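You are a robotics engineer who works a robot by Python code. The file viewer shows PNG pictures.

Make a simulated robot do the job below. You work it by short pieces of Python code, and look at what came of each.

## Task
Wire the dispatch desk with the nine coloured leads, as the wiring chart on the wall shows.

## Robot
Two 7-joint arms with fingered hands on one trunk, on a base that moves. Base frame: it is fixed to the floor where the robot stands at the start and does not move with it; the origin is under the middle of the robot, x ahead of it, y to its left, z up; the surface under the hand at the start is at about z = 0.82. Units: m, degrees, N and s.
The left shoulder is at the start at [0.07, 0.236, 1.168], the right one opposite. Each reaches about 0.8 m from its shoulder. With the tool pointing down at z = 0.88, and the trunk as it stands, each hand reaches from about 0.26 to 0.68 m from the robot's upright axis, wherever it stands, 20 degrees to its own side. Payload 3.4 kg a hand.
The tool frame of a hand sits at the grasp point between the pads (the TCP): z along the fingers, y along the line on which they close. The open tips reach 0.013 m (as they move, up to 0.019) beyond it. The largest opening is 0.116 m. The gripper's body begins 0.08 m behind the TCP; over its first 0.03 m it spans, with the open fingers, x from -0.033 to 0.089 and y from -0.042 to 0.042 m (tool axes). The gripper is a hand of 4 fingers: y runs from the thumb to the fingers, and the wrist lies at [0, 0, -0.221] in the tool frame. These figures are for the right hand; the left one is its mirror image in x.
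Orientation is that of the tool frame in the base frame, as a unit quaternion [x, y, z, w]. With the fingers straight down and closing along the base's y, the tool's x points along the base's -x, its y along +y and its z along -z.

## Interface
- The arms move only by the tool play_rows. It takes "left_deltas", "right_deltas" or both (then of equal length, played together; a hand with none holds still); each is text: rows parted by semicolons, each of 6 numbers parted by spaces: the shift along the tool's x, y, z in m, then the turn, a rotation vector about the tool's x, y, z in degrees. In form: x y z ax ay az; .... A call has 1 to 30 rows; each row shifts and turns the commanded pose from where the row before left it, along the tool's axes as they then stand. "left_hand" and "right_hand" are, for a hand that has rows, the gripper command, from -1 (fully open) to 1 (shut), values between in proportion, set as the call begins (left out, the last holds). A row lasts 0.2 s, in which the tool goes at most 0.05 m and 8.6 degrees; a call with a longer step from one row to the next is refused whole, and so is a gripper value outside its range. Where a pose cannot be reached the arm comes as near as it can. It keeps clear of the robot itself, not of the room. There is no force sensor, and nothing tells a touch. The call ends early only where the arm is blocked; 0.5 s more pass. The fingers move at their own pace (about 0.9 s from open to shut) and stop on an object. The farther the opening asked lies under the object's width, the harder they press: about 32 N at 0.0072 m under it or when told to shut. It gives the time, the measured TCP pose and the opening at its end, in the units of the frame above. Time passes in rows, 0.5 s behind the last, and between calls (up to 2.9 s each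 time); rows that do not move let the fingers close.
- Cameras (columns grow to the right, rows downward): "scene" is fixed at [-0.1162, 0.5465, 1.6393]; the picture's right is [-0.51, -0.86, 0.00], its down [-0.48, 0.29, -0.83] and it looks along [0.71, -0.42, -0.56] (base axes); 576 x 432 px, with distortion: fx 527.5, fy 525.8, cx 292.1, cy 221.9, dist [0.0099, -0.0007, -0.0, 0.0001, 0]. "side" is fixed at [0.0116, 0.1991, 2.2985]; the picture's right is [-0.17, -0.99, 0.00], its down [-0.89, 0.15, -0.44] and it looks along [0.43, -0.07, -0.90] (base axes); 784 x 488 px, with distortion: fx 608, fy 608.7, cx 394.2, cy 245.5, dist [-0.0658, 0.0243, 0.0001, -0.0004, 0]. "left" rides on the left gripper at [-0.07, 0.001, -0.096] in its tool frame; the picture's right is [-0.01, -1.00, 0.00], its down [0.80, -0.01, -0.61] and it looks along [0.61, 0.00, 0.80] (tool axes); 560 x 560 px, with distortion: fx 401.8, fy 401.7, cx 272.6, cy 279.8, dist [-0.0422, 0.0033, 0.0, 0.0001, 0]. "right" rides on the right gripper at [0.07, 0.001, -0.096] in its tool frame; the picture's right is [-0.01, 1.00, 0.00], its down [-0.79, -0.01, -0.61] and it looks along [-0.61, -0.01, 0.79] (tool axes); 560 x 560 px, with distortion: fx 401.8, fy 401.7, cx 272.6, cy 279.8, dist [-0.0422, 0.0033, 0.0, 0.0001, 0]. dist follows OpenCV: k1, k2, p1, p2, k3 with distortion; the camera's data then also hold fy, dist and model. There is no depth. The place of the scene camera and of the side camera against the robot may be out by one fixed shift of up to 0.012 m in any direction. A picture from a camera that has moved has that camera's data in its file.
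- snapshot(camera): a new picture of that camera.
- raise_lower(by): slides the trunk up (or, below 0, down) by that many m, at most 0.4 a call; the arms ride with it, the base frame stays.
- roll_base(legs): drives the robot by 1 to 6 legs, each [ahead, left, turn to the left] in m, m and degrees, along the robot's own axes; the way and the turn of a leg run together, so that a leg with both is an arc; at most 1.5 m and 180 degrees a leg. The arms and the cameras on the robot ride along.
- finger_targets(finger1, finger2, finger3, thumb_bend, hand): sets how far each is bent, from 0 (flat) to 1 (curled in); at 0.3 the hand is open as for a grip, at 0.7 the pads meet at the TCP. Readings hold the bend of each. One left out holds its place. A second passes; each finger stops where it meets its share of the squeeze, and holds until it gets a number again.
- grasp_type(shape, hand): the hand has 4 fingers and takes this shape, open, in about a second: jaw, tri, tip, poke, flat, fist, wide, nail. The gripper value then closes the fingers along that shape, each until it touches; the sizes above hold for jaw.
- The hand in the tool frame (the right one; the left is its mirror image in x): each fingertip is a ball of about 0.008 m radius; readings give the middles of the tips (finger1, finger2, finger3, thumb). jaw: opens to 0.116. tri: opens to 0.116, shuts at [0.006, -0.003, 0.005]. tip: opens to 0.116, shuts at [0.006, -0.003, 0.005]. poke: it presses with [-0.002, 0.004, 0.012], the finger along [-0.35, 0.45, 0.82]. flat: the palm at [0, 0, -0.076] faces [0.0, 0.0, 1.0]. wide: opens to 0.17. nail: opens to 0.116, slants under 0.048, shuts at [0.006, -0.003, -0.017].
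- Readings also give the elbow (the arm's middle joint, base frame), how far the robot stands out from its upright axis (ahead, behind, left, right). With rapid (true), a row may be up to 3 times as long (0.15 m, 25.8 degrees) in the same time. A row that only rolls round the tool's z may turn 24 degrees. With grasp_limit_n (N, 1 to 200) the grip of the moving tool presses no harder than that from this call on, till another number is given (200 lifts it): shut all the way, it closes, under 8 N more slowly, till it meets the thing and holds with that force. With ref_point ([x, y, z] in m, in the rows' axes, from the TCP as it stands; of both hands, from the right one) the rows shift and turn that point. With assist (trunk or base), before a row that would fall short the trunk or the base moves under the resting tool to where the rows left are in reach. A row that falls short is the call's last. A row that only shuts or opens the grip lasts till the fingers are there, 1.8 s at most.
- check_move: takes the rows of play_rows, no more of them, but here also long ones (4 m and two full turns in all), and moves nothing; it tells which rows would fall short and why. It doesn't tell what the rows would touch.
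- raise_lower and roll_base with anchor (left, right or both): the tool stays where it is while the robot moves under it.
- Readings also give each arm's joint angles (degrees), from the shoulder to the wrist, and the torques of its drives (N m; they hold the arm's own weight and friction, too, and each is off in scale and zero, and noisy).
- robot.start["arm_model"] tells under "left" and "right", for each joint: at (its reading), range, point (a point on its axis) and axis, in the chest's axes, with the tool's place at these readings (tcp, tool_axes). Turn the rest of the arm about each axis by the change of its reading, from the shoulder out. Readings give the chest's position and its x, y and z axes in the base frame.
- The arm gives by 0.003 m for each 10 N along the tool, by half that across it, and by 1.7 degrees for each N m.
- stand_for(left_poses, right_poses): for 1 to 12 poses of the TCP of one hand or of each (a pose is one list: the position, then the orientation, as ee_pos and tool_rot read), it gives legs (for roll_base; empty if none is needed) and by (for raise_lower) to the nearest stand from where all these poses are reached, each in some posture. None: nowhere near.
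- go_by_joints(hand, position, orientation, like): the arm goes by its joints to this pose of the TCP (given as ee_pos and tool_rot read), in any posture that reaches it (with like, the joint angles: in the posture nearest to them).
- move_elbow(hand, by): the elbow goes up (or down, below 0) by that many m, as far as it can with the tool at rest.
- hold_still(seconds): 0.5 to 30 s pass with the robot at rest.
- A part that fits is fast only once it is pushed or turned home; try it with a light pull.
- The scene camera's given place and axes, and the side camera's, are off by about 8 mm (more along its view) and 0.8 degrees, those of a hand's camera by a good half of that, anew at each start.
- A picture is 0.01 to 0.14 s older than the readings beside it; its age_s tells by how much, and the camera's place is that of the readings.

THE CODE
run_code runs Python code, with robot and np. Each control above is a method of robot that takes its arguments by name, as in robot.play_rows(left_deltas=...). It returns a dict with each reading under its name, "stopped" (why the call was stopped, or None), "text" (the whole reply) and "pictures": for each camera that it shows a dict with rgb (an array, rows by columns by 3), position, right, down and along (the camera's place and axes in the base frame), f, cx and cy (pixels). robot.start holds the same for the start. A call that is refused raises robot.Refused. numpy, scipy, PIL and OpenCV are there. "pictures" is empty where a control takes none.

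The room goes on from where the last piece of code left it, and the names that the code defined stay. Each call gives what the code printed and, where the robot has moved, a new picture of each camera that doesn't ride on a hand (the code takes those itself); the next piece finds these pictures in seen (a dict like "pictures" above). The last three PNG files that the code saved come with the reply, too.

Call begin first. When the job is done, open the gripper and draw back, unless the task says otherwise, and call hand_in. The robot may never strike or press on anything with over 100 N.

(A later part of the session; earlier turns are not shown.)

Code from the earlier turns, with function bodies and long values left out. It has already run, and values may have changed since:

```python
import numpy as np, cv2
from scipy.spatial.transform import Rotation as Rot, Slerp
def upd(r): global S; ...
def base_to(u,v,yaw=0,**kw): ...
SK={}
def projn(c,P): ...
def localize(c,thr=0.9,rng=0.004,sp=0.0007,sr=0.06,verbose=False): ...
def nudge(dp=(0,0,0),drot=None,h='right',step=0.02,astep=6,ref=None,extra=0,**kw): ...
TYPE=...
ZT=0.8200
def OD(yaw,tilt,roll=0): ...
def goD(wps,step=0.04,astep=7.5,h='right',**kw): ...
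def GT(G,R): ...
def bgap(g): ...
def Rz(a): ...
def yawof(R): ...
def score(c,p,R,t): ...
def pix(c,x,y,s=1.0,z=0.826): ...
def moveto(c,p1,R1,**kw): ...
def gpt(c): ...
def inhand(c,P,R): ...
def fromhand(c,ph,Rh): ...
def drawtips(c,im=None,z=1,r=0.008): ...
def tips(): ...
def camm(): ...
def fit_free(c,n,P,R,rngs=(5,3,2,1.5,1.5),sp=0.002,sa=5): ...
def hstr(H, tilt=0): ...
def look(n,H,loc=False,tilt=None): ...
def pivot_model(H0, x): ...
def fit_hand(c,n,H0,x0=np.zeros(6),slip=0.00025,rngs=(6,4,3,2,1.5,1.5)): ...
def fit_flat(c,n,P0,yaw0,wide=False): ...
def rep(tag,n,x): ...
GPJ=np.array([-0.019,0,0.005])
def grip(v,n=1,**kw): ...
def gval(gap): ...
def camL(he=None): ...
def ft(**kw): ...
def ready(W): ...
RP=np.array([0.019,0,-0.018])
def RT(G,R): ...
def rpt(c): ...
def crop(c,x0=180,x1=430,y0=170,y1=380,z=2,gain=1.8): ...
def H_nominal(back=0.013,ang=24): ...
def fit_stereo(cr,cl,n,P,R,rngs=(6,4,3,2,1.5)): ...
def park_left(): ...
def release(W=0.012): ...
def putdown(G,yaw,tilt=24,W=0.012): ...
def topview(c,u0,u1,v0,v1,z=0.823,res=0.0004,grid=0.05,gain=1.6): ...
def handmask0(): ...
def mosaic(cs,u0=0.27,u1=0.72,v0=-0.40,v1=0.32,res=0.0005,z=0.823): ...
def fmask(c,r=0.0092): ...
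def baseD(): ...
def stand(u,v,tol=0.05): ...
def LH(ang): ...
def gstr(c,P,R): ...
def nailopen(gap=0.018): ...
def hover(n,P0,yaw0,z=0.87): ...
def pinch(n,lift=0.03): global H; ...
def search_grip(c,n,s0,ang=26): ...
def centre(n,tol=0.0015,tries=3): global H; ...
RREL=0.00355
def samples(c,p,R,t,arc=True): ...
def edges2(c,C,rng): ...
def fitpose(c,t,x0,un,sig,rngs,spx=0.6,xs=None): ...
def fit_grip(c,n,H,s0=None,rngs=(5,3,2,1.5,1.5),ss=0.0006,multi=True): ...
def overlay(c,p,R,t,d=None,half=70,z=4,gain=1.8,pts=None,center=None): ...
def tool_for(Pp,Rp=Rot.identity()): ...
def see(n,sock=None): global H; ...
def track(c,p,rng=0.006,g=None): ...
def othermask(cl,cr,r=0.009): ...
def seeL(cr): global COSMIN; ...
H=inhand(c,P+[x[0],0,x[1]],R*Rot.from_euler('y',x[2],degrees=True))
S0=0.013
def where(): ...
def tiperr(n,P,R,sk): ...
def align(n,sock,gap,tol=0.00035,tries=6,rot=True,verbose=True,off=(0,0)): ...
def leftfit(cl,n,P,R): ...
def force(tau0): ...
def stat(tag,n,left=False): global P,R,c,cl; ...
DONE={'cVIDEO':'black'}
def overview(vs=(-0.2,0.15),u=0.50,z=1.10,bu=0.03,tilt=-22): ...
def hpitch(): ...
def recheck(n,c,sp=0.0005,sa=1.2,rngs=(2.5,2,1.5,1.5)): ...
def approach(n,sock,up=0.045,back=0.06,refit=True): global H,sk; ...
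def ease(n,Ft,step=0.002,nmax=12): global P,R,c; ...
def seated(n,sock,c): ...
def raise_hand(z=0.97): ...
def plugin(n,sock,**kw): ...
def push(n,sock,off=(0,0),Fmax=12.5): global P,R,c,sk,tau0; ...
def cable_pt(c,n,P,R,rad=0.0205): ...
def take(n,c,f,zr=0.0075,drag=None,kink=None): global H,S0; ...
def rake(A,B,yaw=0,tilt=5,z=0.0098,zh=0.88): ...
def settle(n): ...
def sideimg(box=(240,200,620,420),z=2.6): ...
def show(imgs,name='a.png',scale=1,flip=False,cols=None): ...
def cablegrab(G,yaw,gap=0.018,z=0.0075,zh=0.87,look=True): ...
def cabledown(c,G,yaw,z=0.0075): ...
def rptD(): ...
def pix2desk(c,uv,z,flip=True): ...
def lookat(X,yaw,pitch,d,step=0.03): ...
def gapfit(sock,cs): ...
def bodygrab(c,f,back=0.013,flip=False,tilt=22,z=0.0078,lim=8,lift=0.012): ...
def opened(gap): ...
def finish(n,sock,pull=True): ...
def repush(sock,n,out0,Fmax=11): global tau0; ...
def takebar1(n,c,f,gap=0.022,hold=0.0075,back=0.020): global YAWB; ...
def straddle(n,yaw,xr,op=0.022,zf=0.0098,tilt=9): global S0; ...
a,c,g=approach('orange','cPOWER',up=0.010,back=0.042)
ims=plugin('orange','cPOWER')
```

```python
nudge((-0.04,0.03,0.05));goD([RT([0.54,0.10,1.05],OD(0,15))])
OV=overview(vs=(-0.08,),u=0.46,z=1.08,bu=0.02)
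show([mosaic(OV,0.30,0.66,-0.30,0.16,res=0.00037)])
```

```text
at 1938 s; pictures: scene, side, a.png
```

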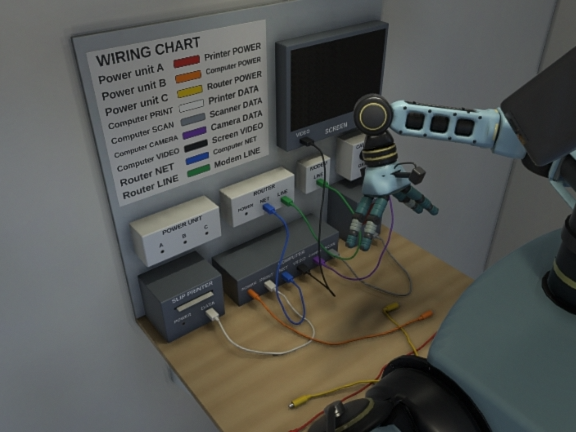

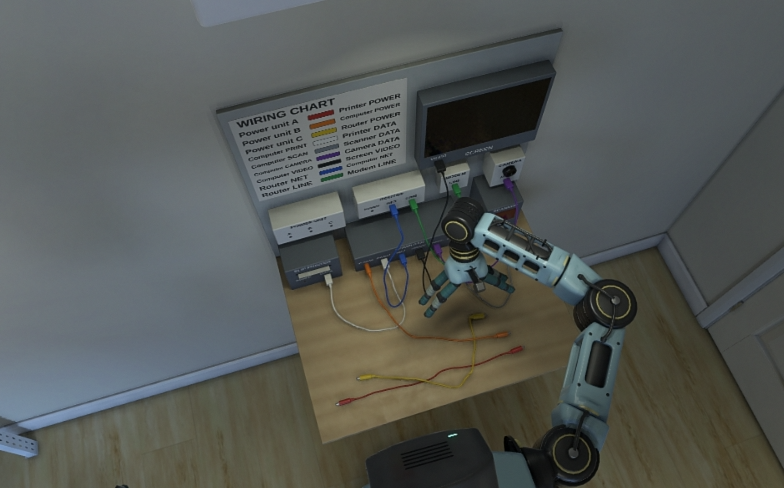

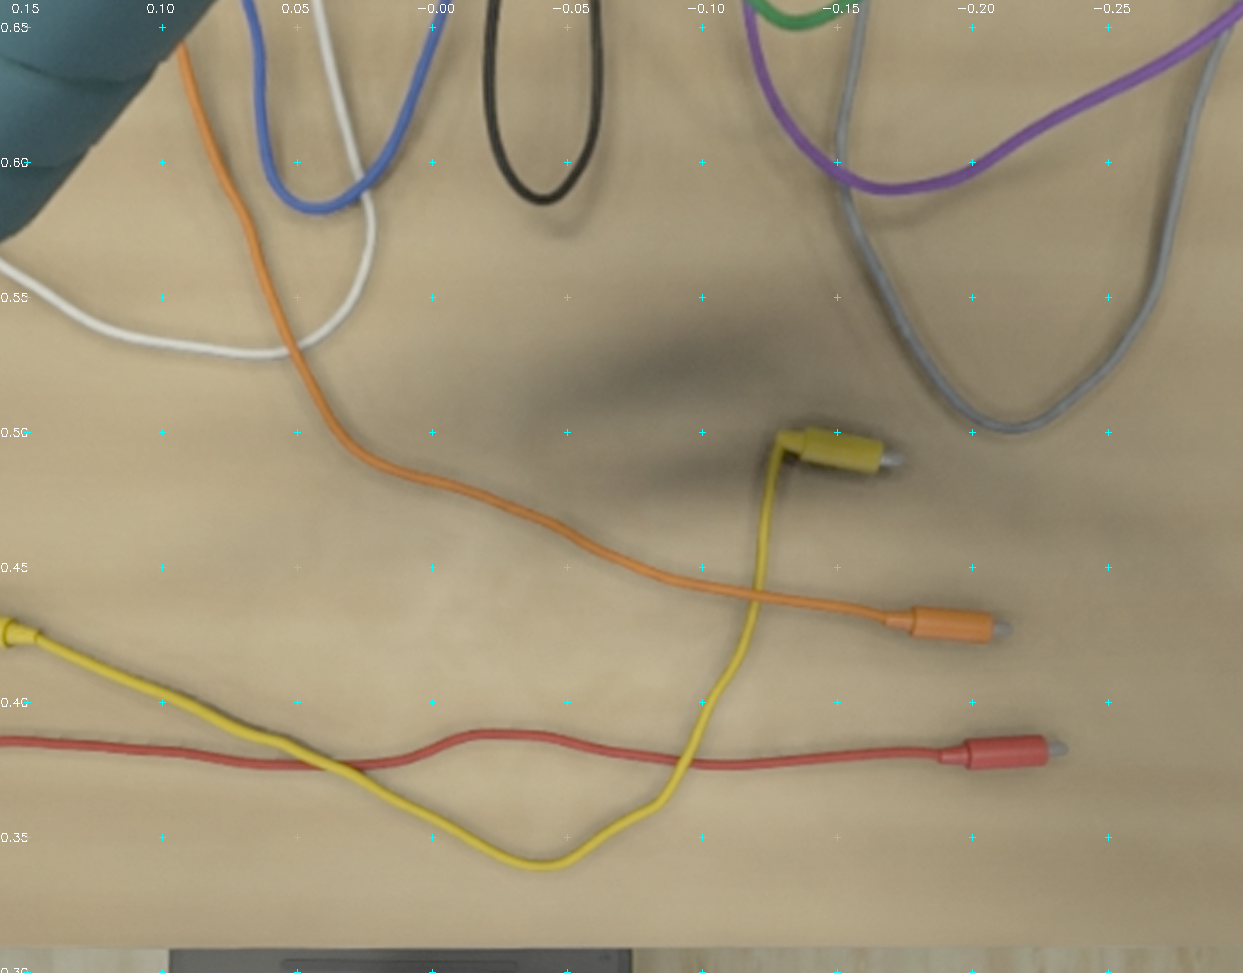

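```python
def takebar(n,c,f,rad=0.020,drag=0,op=0.016):
    P,R=f[:2];G,a=cable_pt(c,n,P,R,rad=rad)
    d=P+R.apply([-0.014,0,0])-G;yaw=np.degrees(np.arctan2(d[1],d[0]));yaw=yawof(R)+(yaw-yawof(R)+180)%360-180;Gl=R.inv().apply(G-P)
    ims=[overlay(c,P,R,'bar',half=70,z=3,pts=[projn(c,G)],center=projn(c,P+R.apply([-0.025,0,0])))]
    nailopen(0.015)
    moveto(c,*RT([G[0],G[1],ZT+0.03],OD(yaw,20)),step=0.012)
    c=camm();f2=fit_flat(c,n,P,yawof(R));d=R.inv().apply(f2[0]-P)
    if f2[2]['inl']>0.7: P=P+R.apply([d[0]*0.3,d[1],0])
    G=P+R.apply(Gl);moveto(c,*RT([G[0],G[1],ZT+0.0075],OD(yaw,20)),step=0.008)
    c=camm();xr=[0.038+rad-Rz(yaw).inv().apply(rpt(c)-G)[0]]
    grip(1,n=3,grasp_limit_n=200);c=camm();xr.append(0.038+rad-Rz(yaw).inv().apply(rpt(c)-G)[0])
    nudge((0,0,0.013),step=0.004)
    if drag: nudge(Rz(yaw).apply([-drag,0,0]),step=0.008)
    nudge((0,0,0.006));print('kink',a,'xr',np.round(xr,4),tips())
    return ims+straddle(n,yaw,float(np.mean(xr)),op=op)
base_to(0.0,0.02)
goD([RT([0.44,-0.14,1.0],OD(-50,15))])
c,f=hover('orange',[0.428,-0.205],-94)
assert f[2]['inl']>0.8
ims=takebar('orange',c,f);ims+=settle('orange');show(ims)
```

```text
hover [ 0.4282 -0.2044  0.826 ] -94.9 inl 0.99 q [75.2, 32.0, -105.0, 96.3, 67.6, -90.5, 73.8]
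kink -11.5 xr [0.0574 0.0597] [[18.9, 6.5, -17.8], [-18.9, 5.4, -16.7], [-19.5, -4.7, -17.0], [19.1, -6.6, -18.2]]
centre q [12.9 -0.4  0.3] ypr(27) [0.2 6.5 0. ] lat -0.4 0.97 89 z 0.8313
[[-19.2, 15.0, 4.2], [-19.3, -16.6, 5.5]]
centre q [13.  -0.4  0.2] ypr(27) [0.6 4.7 0. ] lat -0.4 0.9 82 z 0.8312
at 1959 s; pictures: scene, side, a.png
```

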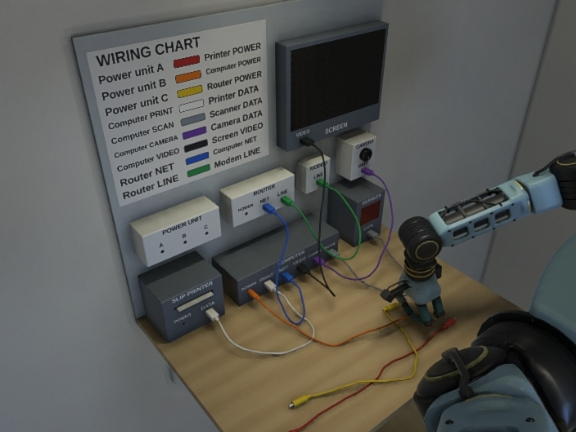

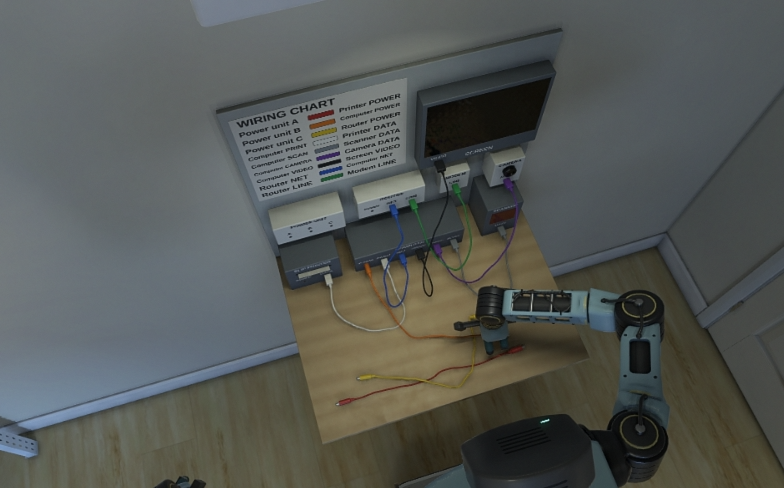

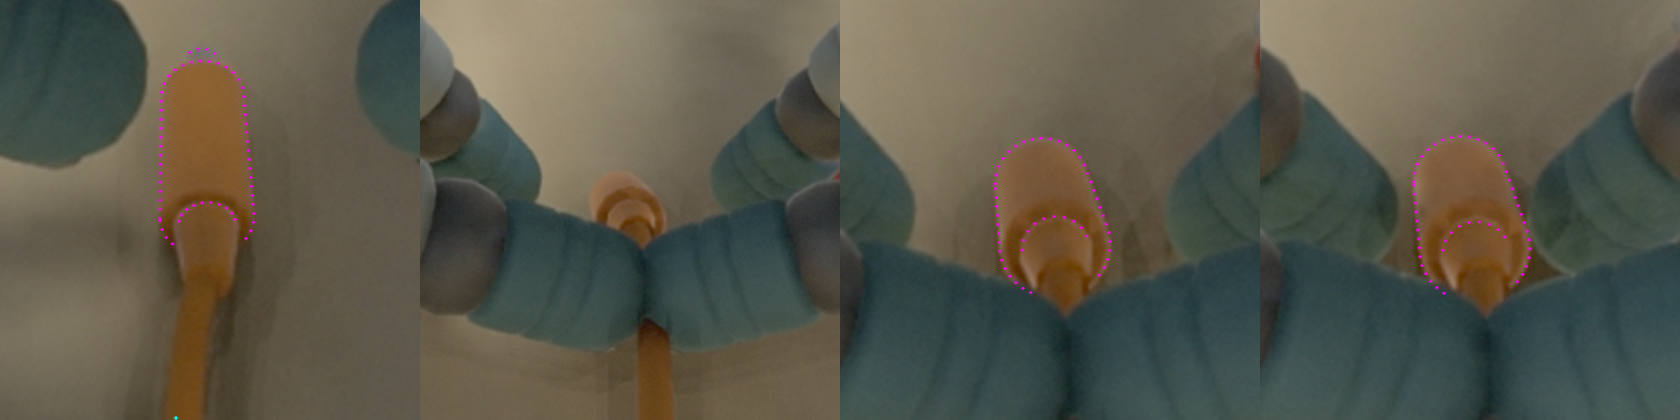

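```python
ims=pinch('orange')
goD([GT([0.44,-0.17,0.96],OD(-80,16)),GT([0.46,-0.03,1.06],OD(-45,22))],step=0.018,astep=5)
base_to(0.02,0.28,anchor='right')
goD([GT([0.52,0.13,1.08],OD(-10,28))],step=0.018,astep=5)
base_to(0.12,0.38,anchor='right')
goD([GT([0.64,0.20,1.06],OD(0,31))],step=0.018,astep=5)
base_to(0.17,0.38,anchor='right')
a,c,g=approach('orange','B',up=0.015,back=0.06);show(ims+a+[sideimg((250,180,520,400),2.2)])
```

```text
held q [13.1  0.3 -1.1] ypr(27) [-0.6  8.3 -0.1] 1.0 33 [[18.9, 6.5, -17.8], [-19.5, 10.9, 6.9], [-19.1, -11.7, 6.3], [19.1, -6.6, -18.2]]
high q [13.1  0.3 -1.1] ypr(27) [-0.6  8.3 -0.1] -> q [13.   0.2 -2.6] ypr(27) [ 1.6 15.5  0.3] 0.9 28 11 q [89.3, 58.9, -98.3, 127.6, 50.0, -71.7, -14.4]
align 1 n 8 gap 20.9 tip err [0.33 0.49] ang [ 0.  -0.4  0.1]
near dtip [ 0.01 -0.38  0.46] q [13.1 -0.1 -0.7] ypr(27) [-0.5  8.2 -0.1] 0.6 15 10
at 1984 s; pictures: scene, side, a.png
```

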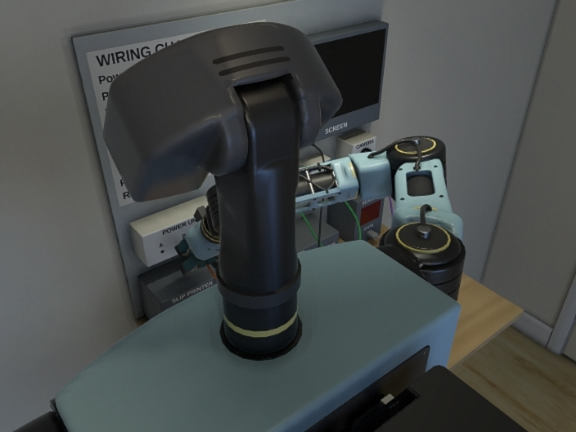

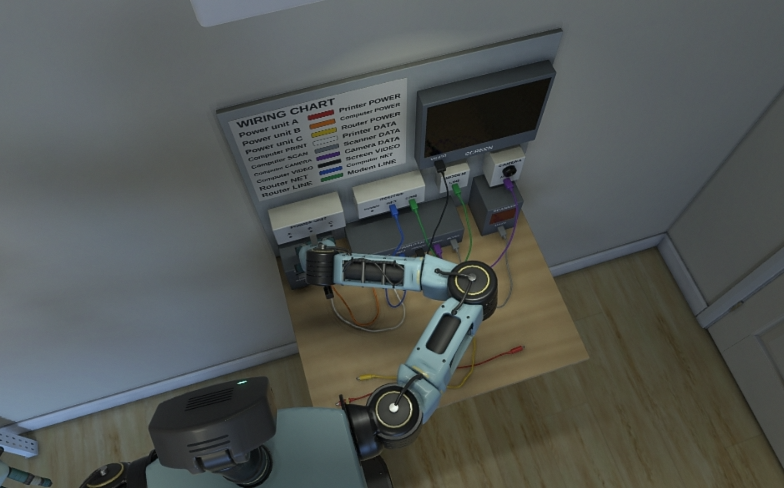

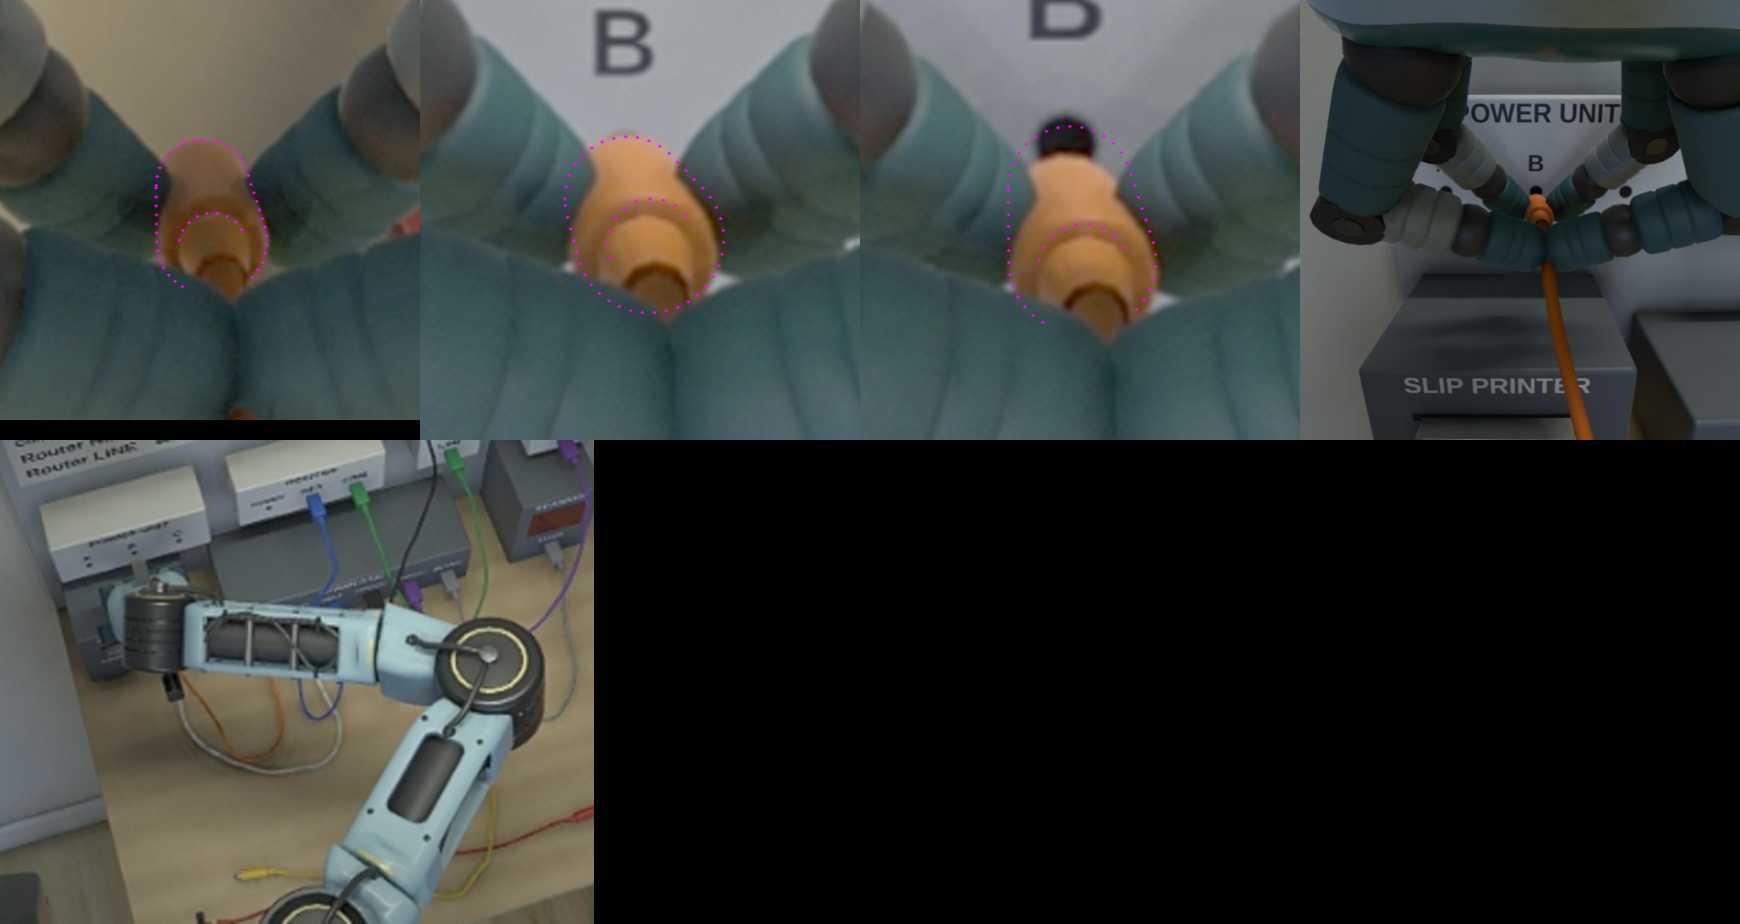

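```python
nudge((-0.06,0,0.0),step=0.015);c0=camm()
base_to(0.08,0.38,anchor='right')
goD([GT([0.56,0.235,0.95],OD(15,22)),GT([0.535,0.25,0.865],OD(25,14))],step=0.015,astep=5)
c1=camm();print(tips())
yaw=25
c=localize(camm(),rng=0.003);R9=OD(yaw,9);p1=rpt(c)-R9.apply(RP);p1[2]+=ZT+0.0125-(p1+R9.apply(GPJ))[2];moveto(c,p1,R9,step=0.006)
b=bgap(0.012+0.014);ft(finger2=b,finger3=b)
c=localize(camm(),rng=0.003);p1=rpt(c)-R9.apply(RP);p1[2]+=ZT+0.0098-(p1+R9.apply(GPJ))[2];moveto(c,p1,R9,step=0.006)
ims=centre('orange',tries=1);print(tips())
show([crop(c0,200,410,170,380),crop(c1,200,410,170,380)]+ims+[camm()['rgb'][::-1,::-1]])
```

```text
[[18.9, 6.5, -17.8], [-19.5, 10.9, 6.9], [-19.1, -11.7, 6.3], [19.1, -6.6, -18.2]]
centre q [13.2 -1.6  1.3] ypr(27) [-2.  -0.9  0. ] lat -1.6 0.88 84 z 0.8297
[[18.9, 6.5, -17.8], [-18.8, 21.7, 5.1], [-18.8, -20.7, 5.6], [19.1, -6.6, -18.2]]
at 1995 s; pictures: scene, side, a.png
```

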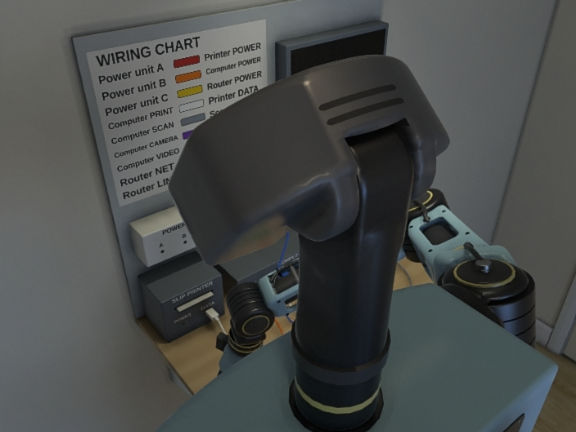

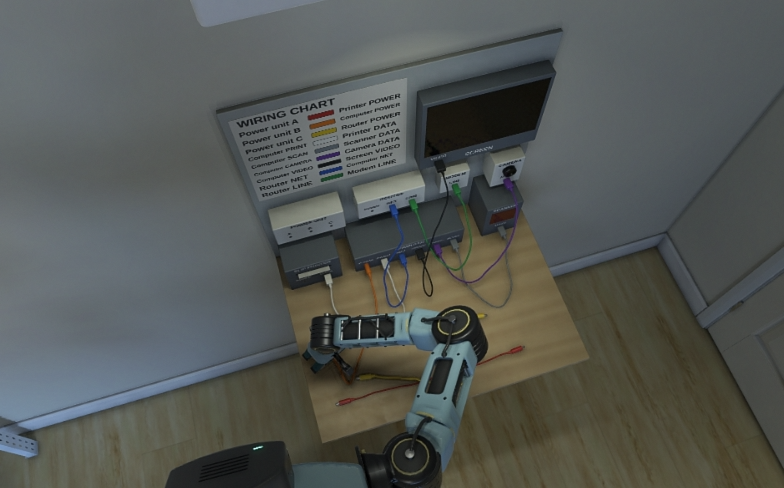

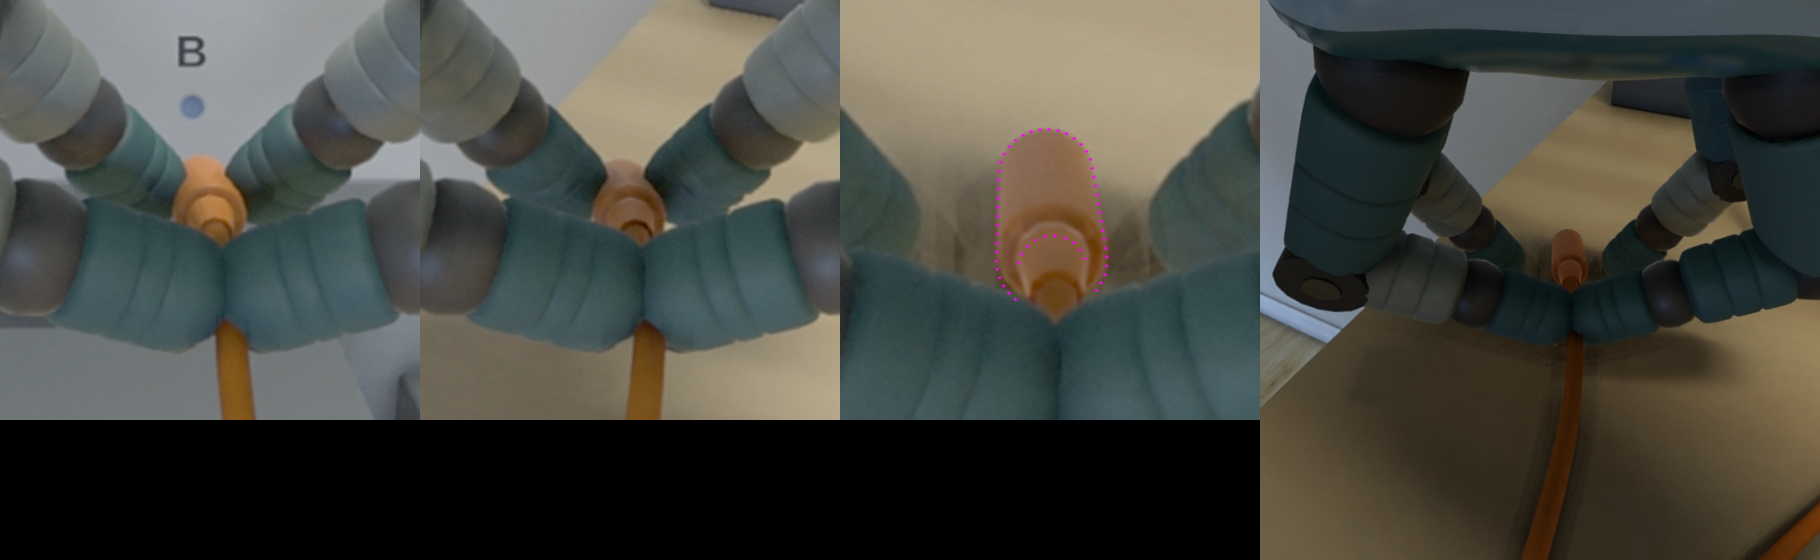

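```python
c=camm();show([crop(c,215,310,270,350,z=10)])
```

```text
at 1995 s; pictures: a.png
```

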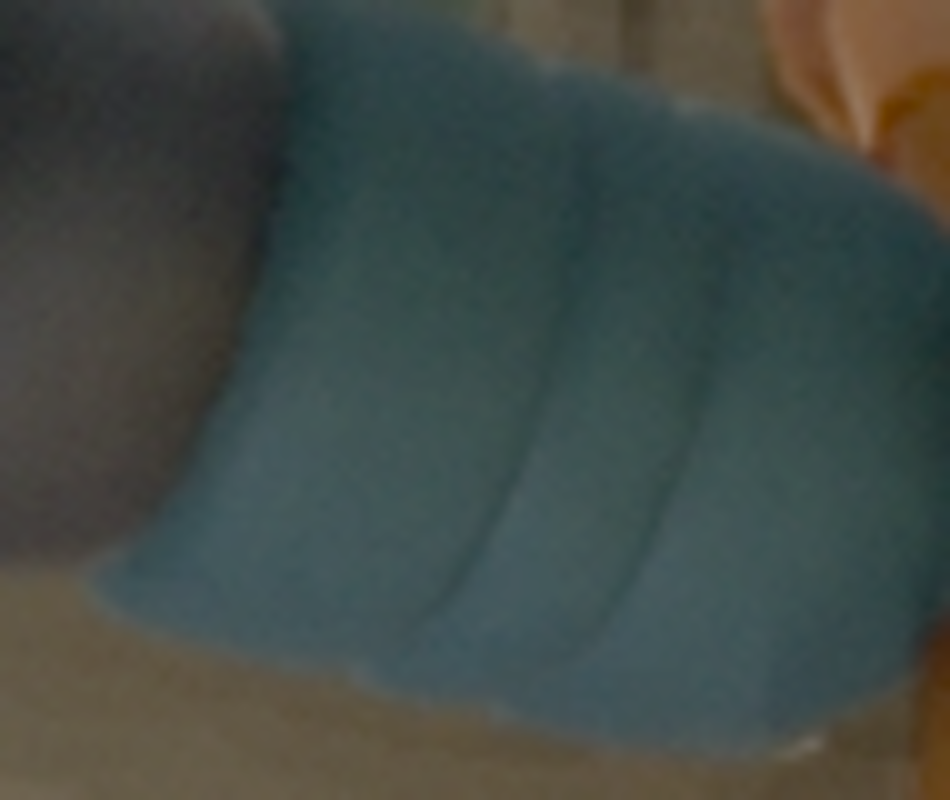

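```python
print(RREL)
def arcs_overlay(c,P,R,z=9,half=42):
    u=projn(c,P+R.apply([-0.02,0,0]));x0,y0=int(u[0])-half,int(u[1])-half
    Mx=np.array([[z,0,-x0*z+(z-1)/2],[0,z,-y0*z+(z-1)/2]],float)
    im=cv2.warpAffine(np.clip(255*(c['rgb']/255.)**(1/1.8),0,255).astype(np.uint8),Mx,(2*half*z,2*half*z),flags=cv2.INTER_CUBIC)
    up=R.inv().apply(c['position']-P);a=np.arctan2(up[2],up[1])+np.radians(np.linspace(-90,90,11))
    for x,r,col in ((-0.0005,0.0058,(255,0,255)),(-0.0277,0.00564,(0,255,0)),(-0.028,RREL,(255,0,255)),(-0.038,0.0026,(0,255,255))):
        for q in projn(c,P+R.apply(np.c_[np.full(len(a),x),r*np.cos(a),r*np.sin(a)])):
            v=Mx@np.r_[q,1];cv2.circle(im,(int(v[0]*16),int(v[1]*16)),24,col,-1,cv2.LINE_AA,4)
    return np.ascontiguousarray(im[::-1,::-1])
res=[]
for dp in (0,5,9):
    Rh=H[1]*Rot.from_euler('y',dp,degrees=True);g=fit_grip(c,'orange',(H[0],Rh),S0,rngs=(2.5,2,1.5,1.5),multi=False);print(dp,gstr(c,*g[:2]),g[2]['N'],g[2]['narc'],round(g[2]['inl'],2));res.append(g)
show([arcs_overlay(c,*g[:2],z=7) for g in res])
```

```text
0.00355
0 q [13.2 -1.6  1.6] ypr(27) [-1.8  1.   0. ] 94 12 0.93
5 q [13.  -1.6  1.9] ypr(27) [-2.   2.6  0. ] 96 19 0.95
9 q [13.1 -1.6  2.6] ypr(27) [-2.   6.6  0. ] 73 16 0.74
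at 1995 s; pictures: a.png
```

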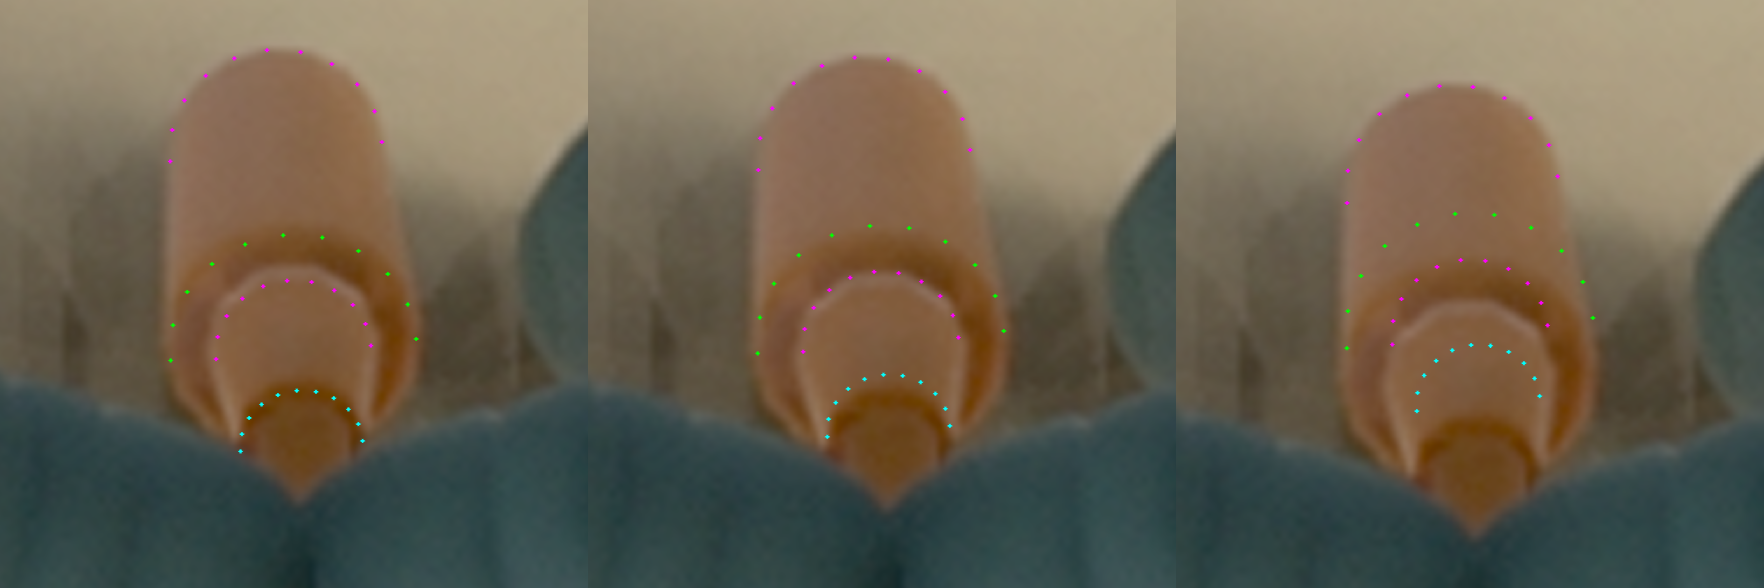

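```python
_fit_grip0=fit_grip
def fit_grip(c,n,H,s0=None,rngs=(5,3,2,1.5,1.5),ss=0.0006,multi=True):
    g=_fit_grip0(c,n,H,s0,rngs,ss,multi)
    if TYPE[n]!='bar' or not multi: return g
    Hh=inhand(c,*g[:2]);res=[g]
    for dp in (-3,-1.5,1.5,3): res.append(_fit_grip0(c,n,(Hh[0],Hh[1]*Rot.from_euler('y',dp,degrees=True)),s0,(2,1.5,1.5),ss,False))
    return max(res,key=lambda r:r[2]['N']+0.5*r[2]['narc'])
H=inhand(c,*res[1][:2])
ims=settle('orange');ims=pinch('orange')
for k in range(3):
    upd(robot.hold_still(seconds=3));c,g=see('orange');print(gstr(c,*g[:2]),round(g[2]['inl'],2),g[2]['N'],g[2]['narc'])
show(ims+[arcs_overlay(c,*g[:2],z=7)])
```

```text
[[-19.0, 14.4, 4.7], [-19.2, -15.7, 5.3]]
centre q [13.2 -1.7  1.5] ypr(27) [-2.1  1.2  0. ] lat -1.7 0.91 75 z 0.8297
held q [13.1  0.4  0.6] ypr(27) [0.5 1.9 0.1] 1.0 33 [[18.9, 6.5, -17.8], [-18.6, 10.6, 5.9], [-19.2, -11.1, 5.7], [19.1, -6.6, -18.2]]
q [13.1  0.4  0.6] ypr(27) [0.5 2.  0.1] 1.0 33 9
q [13.1  0.4  0.6] ypr(27) [0.5 2.  0.1] 1.0 33 10
q [13.1  0.3  0.6] ypr(27) [0.6 2.  0.2] 1.0 33 9
at 2007 s; pictures: scene, side, a.png
```

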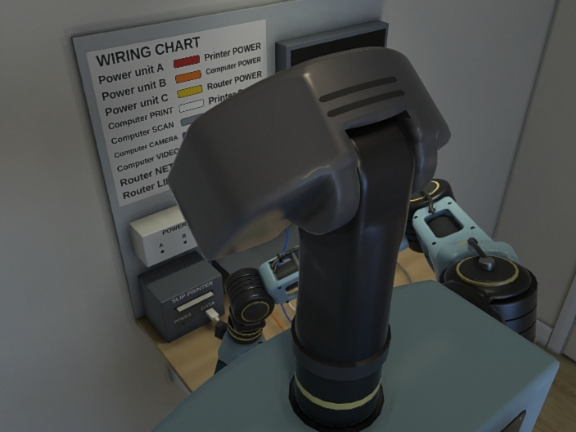

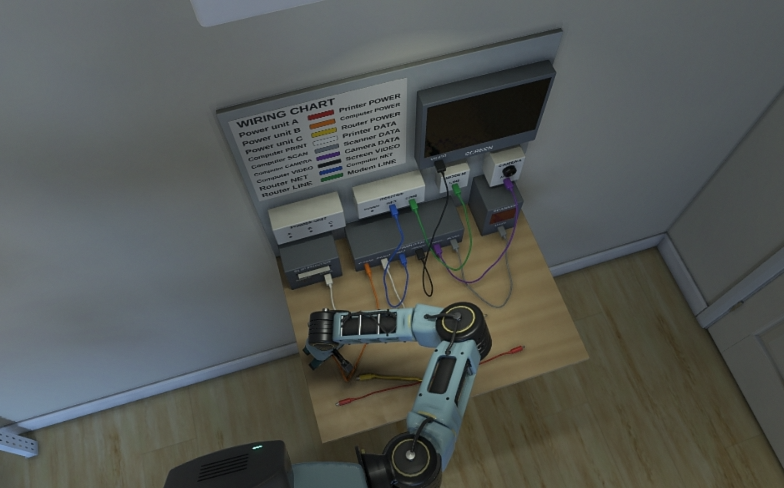

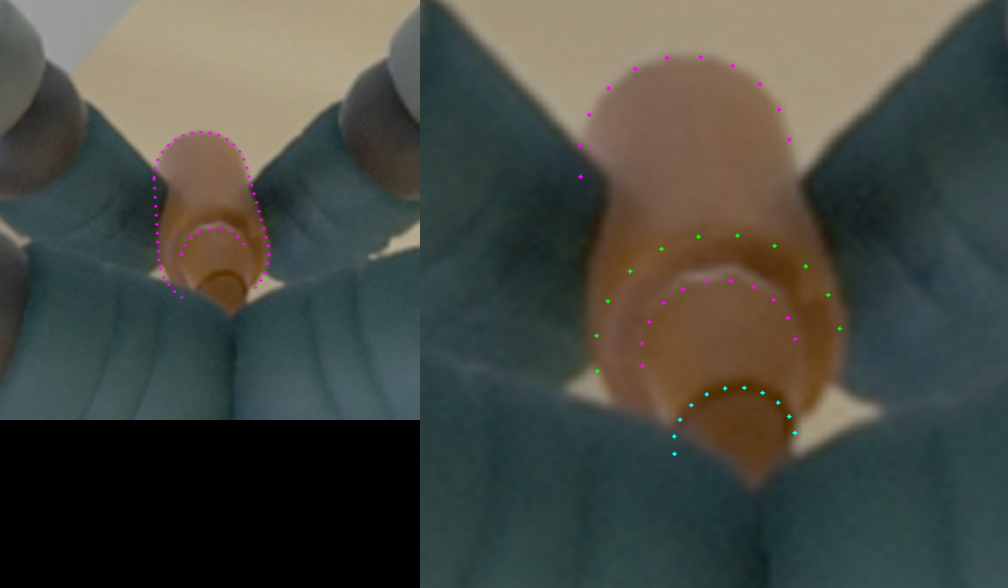

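```python
goD([GT([0.55,0.235,0.97],OD(15,22)),GT([0.63,0.205,1.045],OD(0,29))],step=0.018,astep=5)
base_to(0.17,0.38,anchor='right')
a,c,g=approach('orange','B',up=0.015,back=0.06);show(a+[arcs_overlay(c,*g[:2],z=6)])
```

```text
high q [13.1  0.3  0.6] ypr(27) [0.6 2.  0.2] -> q [13.   0.5  0.9] ypr(27) [0.5 3.6 0.2] 1.0 39 13 q [88.5, 56.0, -94.9, 123.8, 58.4, -75.3, -17.2]
align 2 n 7 gap 21.2 tip err [0.41 0.11] ang [ 0. -0.  0.]
near dtip [-0.   -0.06  0.17] q [13.   0.4  1. ] ypr(27) [0.4 3.4 0.1] 1.0 39 13
at 2016 s; pictures: scene, side, a.png
```

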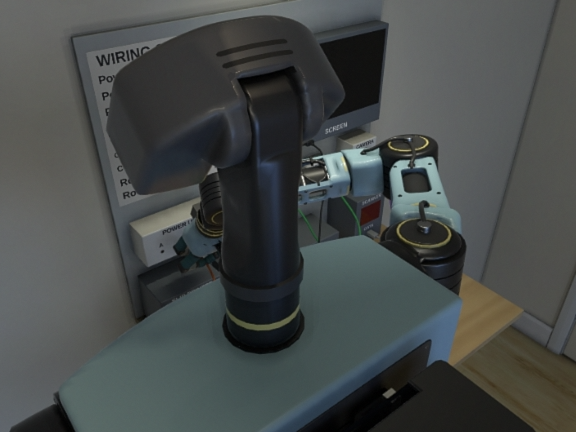

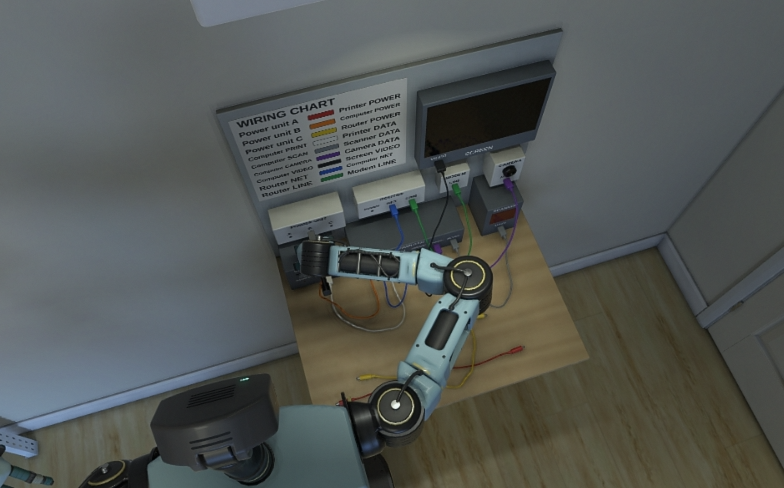

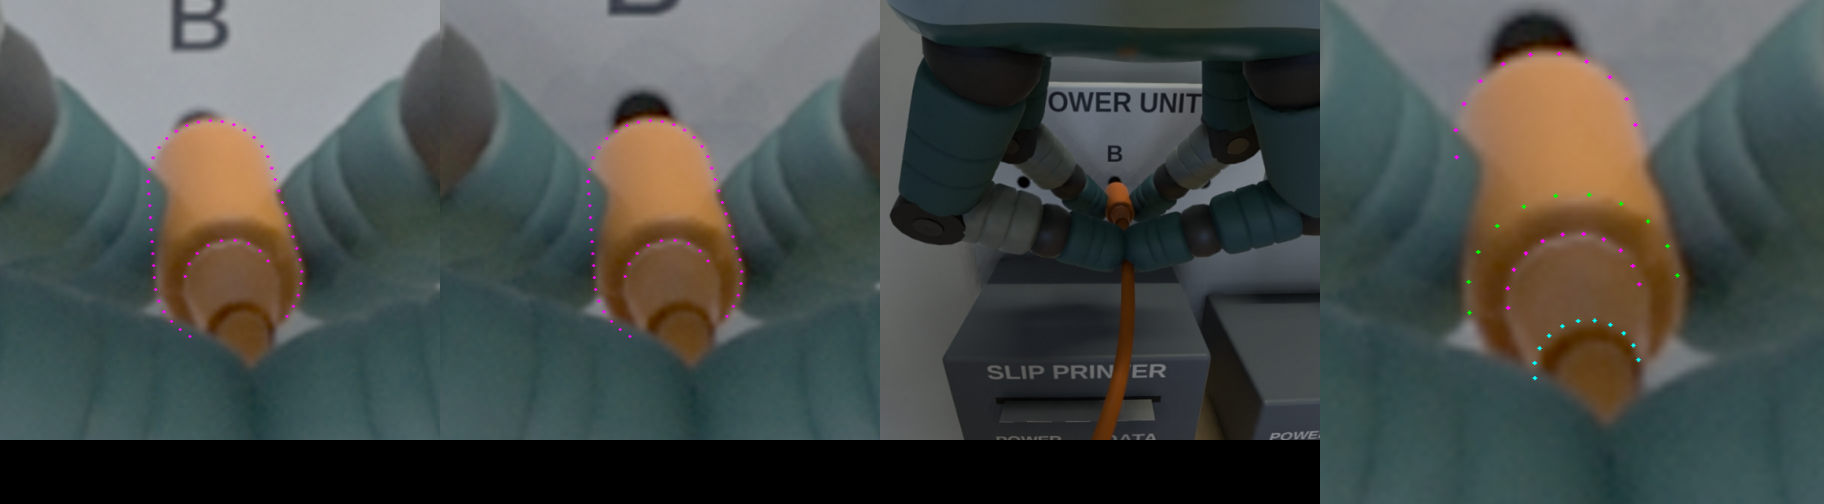

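```python
ims=plugin('orange','B');print(DONE);show(ims+[sideimg((250,180,520,400),2.2)])
```

```text
align 3 n 6 gap 15.8 tip err [0.22 0.14] ang [ 0.  -0.2 -0. ]
11.5(0.1,0.1)F2 11.0(-0.2,0.6)F2 9.5(-0.2,-0.4)F3 9.3(-0.1,-0.1)F3 7.0(0.1,0.0)F4 6.7(0.2,0.2)F7 6.5(0.1,0.2)F8 5.5(-0.2,0.8)F9 2.2(0.2,0.0)F7 SNAP 1.5(0.3,0.4)F11 OK
1.7/F6 2.1/F3 2.3/F1 2.6/F-3
pull gave mm 1.1
2.4/F-0 2.1/F4
B orange out by mm -1.14 inl 0.96 96 labels 2
{'cVIDEO': 'black', 'cNET': 'blue', 'scanner': 'grey', 'cSCAN': 'grey', 'cCAMERA': 'purple', 'camera': 'purple', 'rNET': 'blue', 'rLINE': 'green', 'modem': 'green', 'video': 'black', 'cPRINT': 'white', 'pDATA': 'white', 'cPOWER': 'orange', 'B': 'orange'}
at 2031 s; pictures: scene, side, a.png
```

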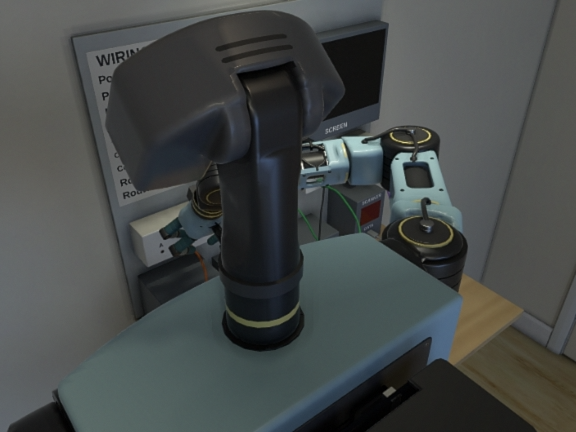

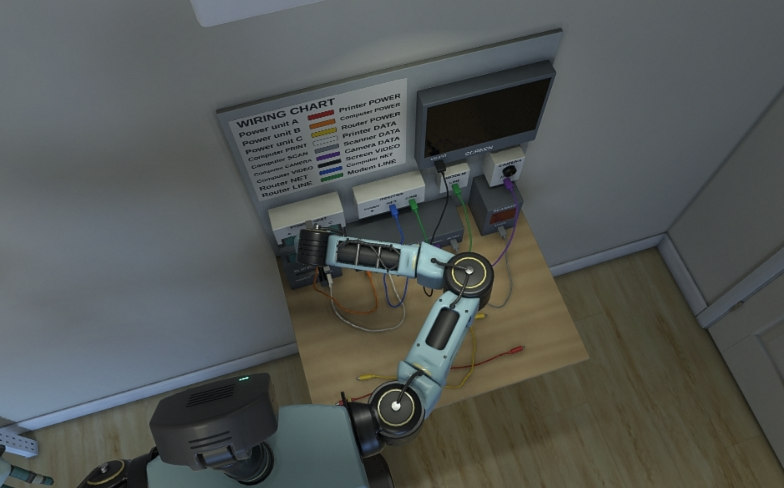

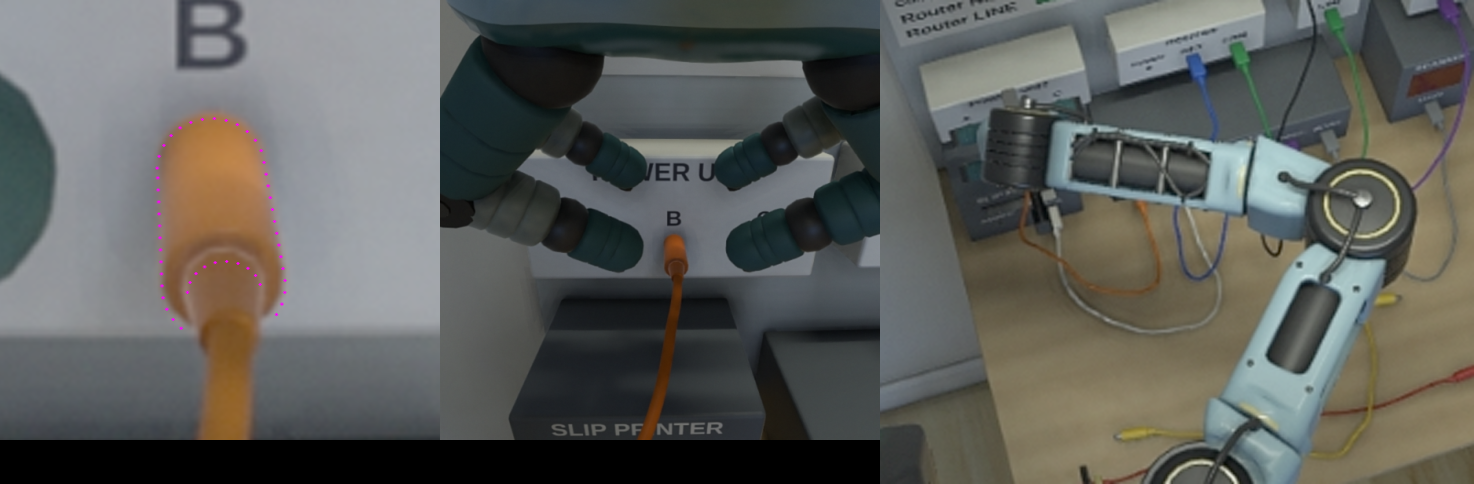

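```python
nudge((-0.08,0,0.03));goD([RT([0.54,0.18,1.08],OD(20,20))])
base_to(0.0,0.30)
goD([RT([0.43,0.13,1.0],OD(60,20))])
c,f=hover('yellow',[0.430,0.181],78)
assert f[2]['inl']>0.8
ims=takebar('yellow',c,f);ims+=settle('yellow');c=camm();g=fit_grip(c,'yellow',H,S0);print(gstr(c,*g[:2]));show(ims+[arcs_overlay(c,*g[:2],z=5)])
```

```text
hover [0.4291 0.181  0.826 ] 81.8 inl 1.0 q [67.9, 56.7, -98.8, 108.5, 79.5, -48.6, -117.6]
kink -20.5 xr [0.0587 0.0584] [[18.8, 7.0, -17.0], [-19.6, 5.1, -17.8], [-19.2, -4.7, -16.8], [19.0, -5.4, -18.1]]
centre q [13.2 -8.7  1.2] ypr(27) [-14.1   1.5   0.2] lat -8.5 0.99 79 z 0.831
[[-18.9, 14.9, 5.2], [-19.5, -15.7, 4.0]]
centre q [13.  -2.5  1.1] ypr(27) [-3.9  1.2  0.1] lat -2.4 0.96 76 z 0.831
q [13.  -2.4  1.1] ypr(27) [-3.9  1.2  0.1]
at 2050 s; pictures: scene, side, a.png
```

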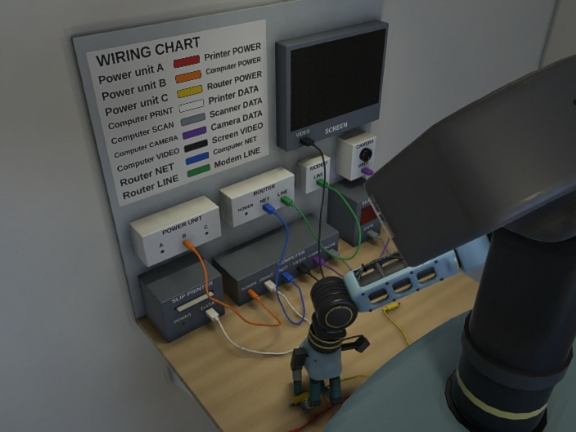

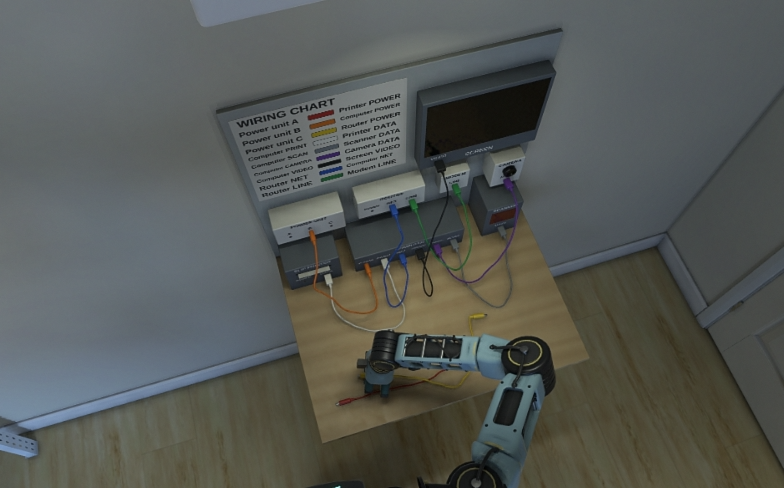

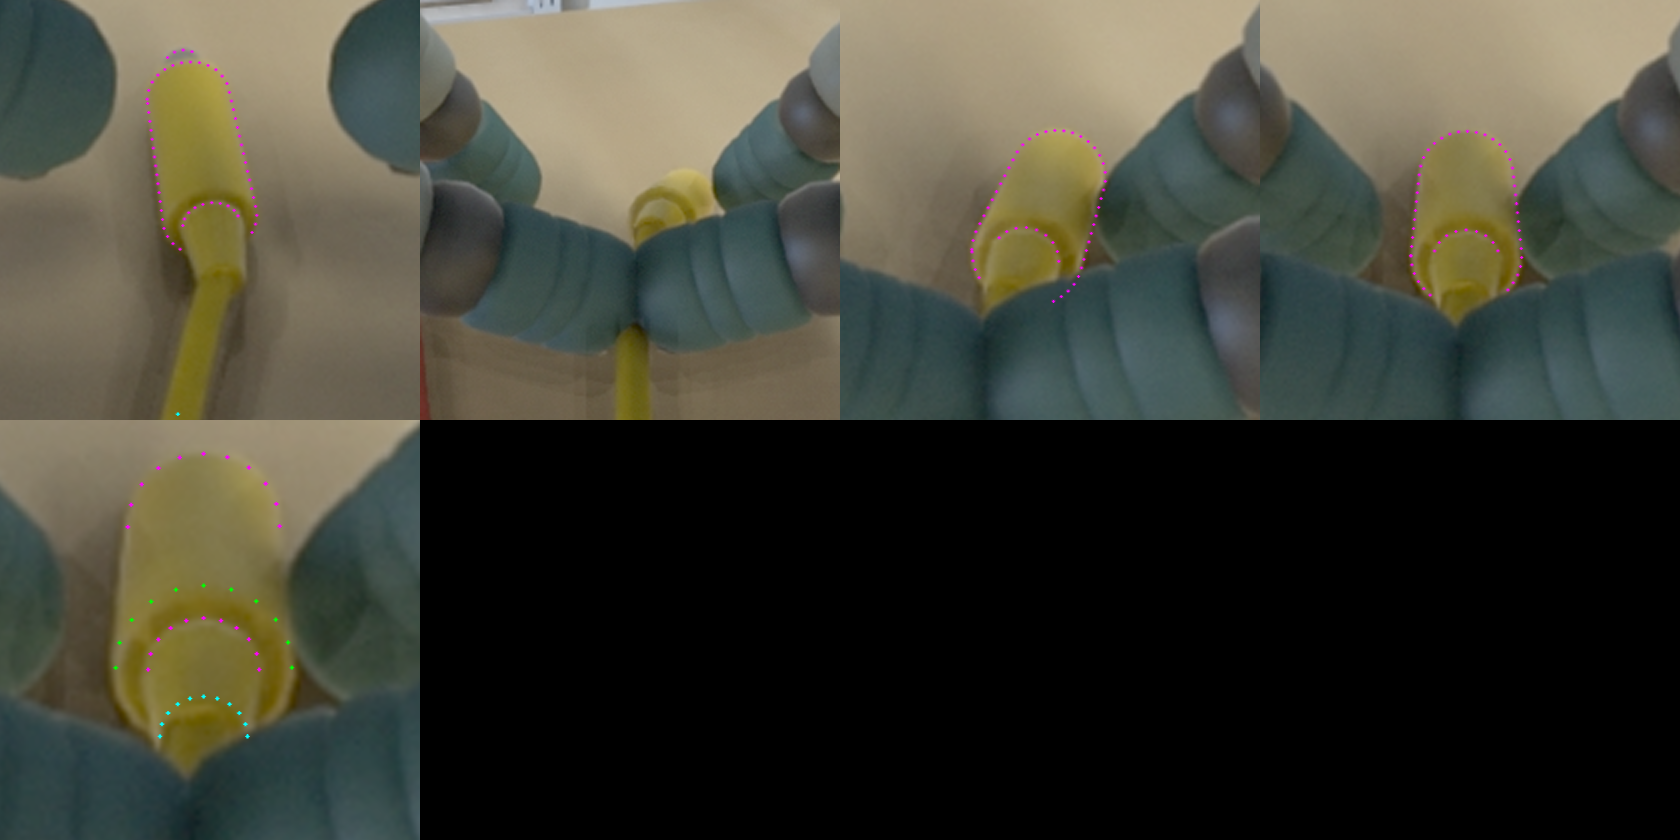

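```python
nudge((0,0,-0.001));c=camm();g=fit_grip(c,'yellow',H,S0);H=inhand(c,*g[:2]);print(gstr(c,*g[:2]),gpt(c)[2])
ims=pinch('yellow')
for k in range(2):
    upd(robot.hold_still(seconds=3));c,g=see('yellow');print(gstr(c,*g[:2]),round(g[2]['inl'],2),g[2]['N'],g[2]['narc'])
show(ims+[arcs_overlay(c,*g[:2],z=5)])
```

```text
q [13.  -1.7  1.7] ypr(27) [-2.6  0.2  0.1] 0.8293722828576614
held q [13.1  4.5  0.9] ypr(27) [1.4 0.6 0.1] 0.98 40 [[18.8, 7.0, -17.0], [-19.4, 16.0, 5.3], [-19.3, -6.6, 4.9], [19.1, -4.7, -17.1]]
q [13.1  4.7  0.9] ypr(27) [1.3 0.6 0.1] 1.0 41 14
q [13.1  4.7  0.9] ypr(27) [1.3 0.6 0.1] 1.0 41 14
at 2060 s; pictures: scene, side, a.png
```

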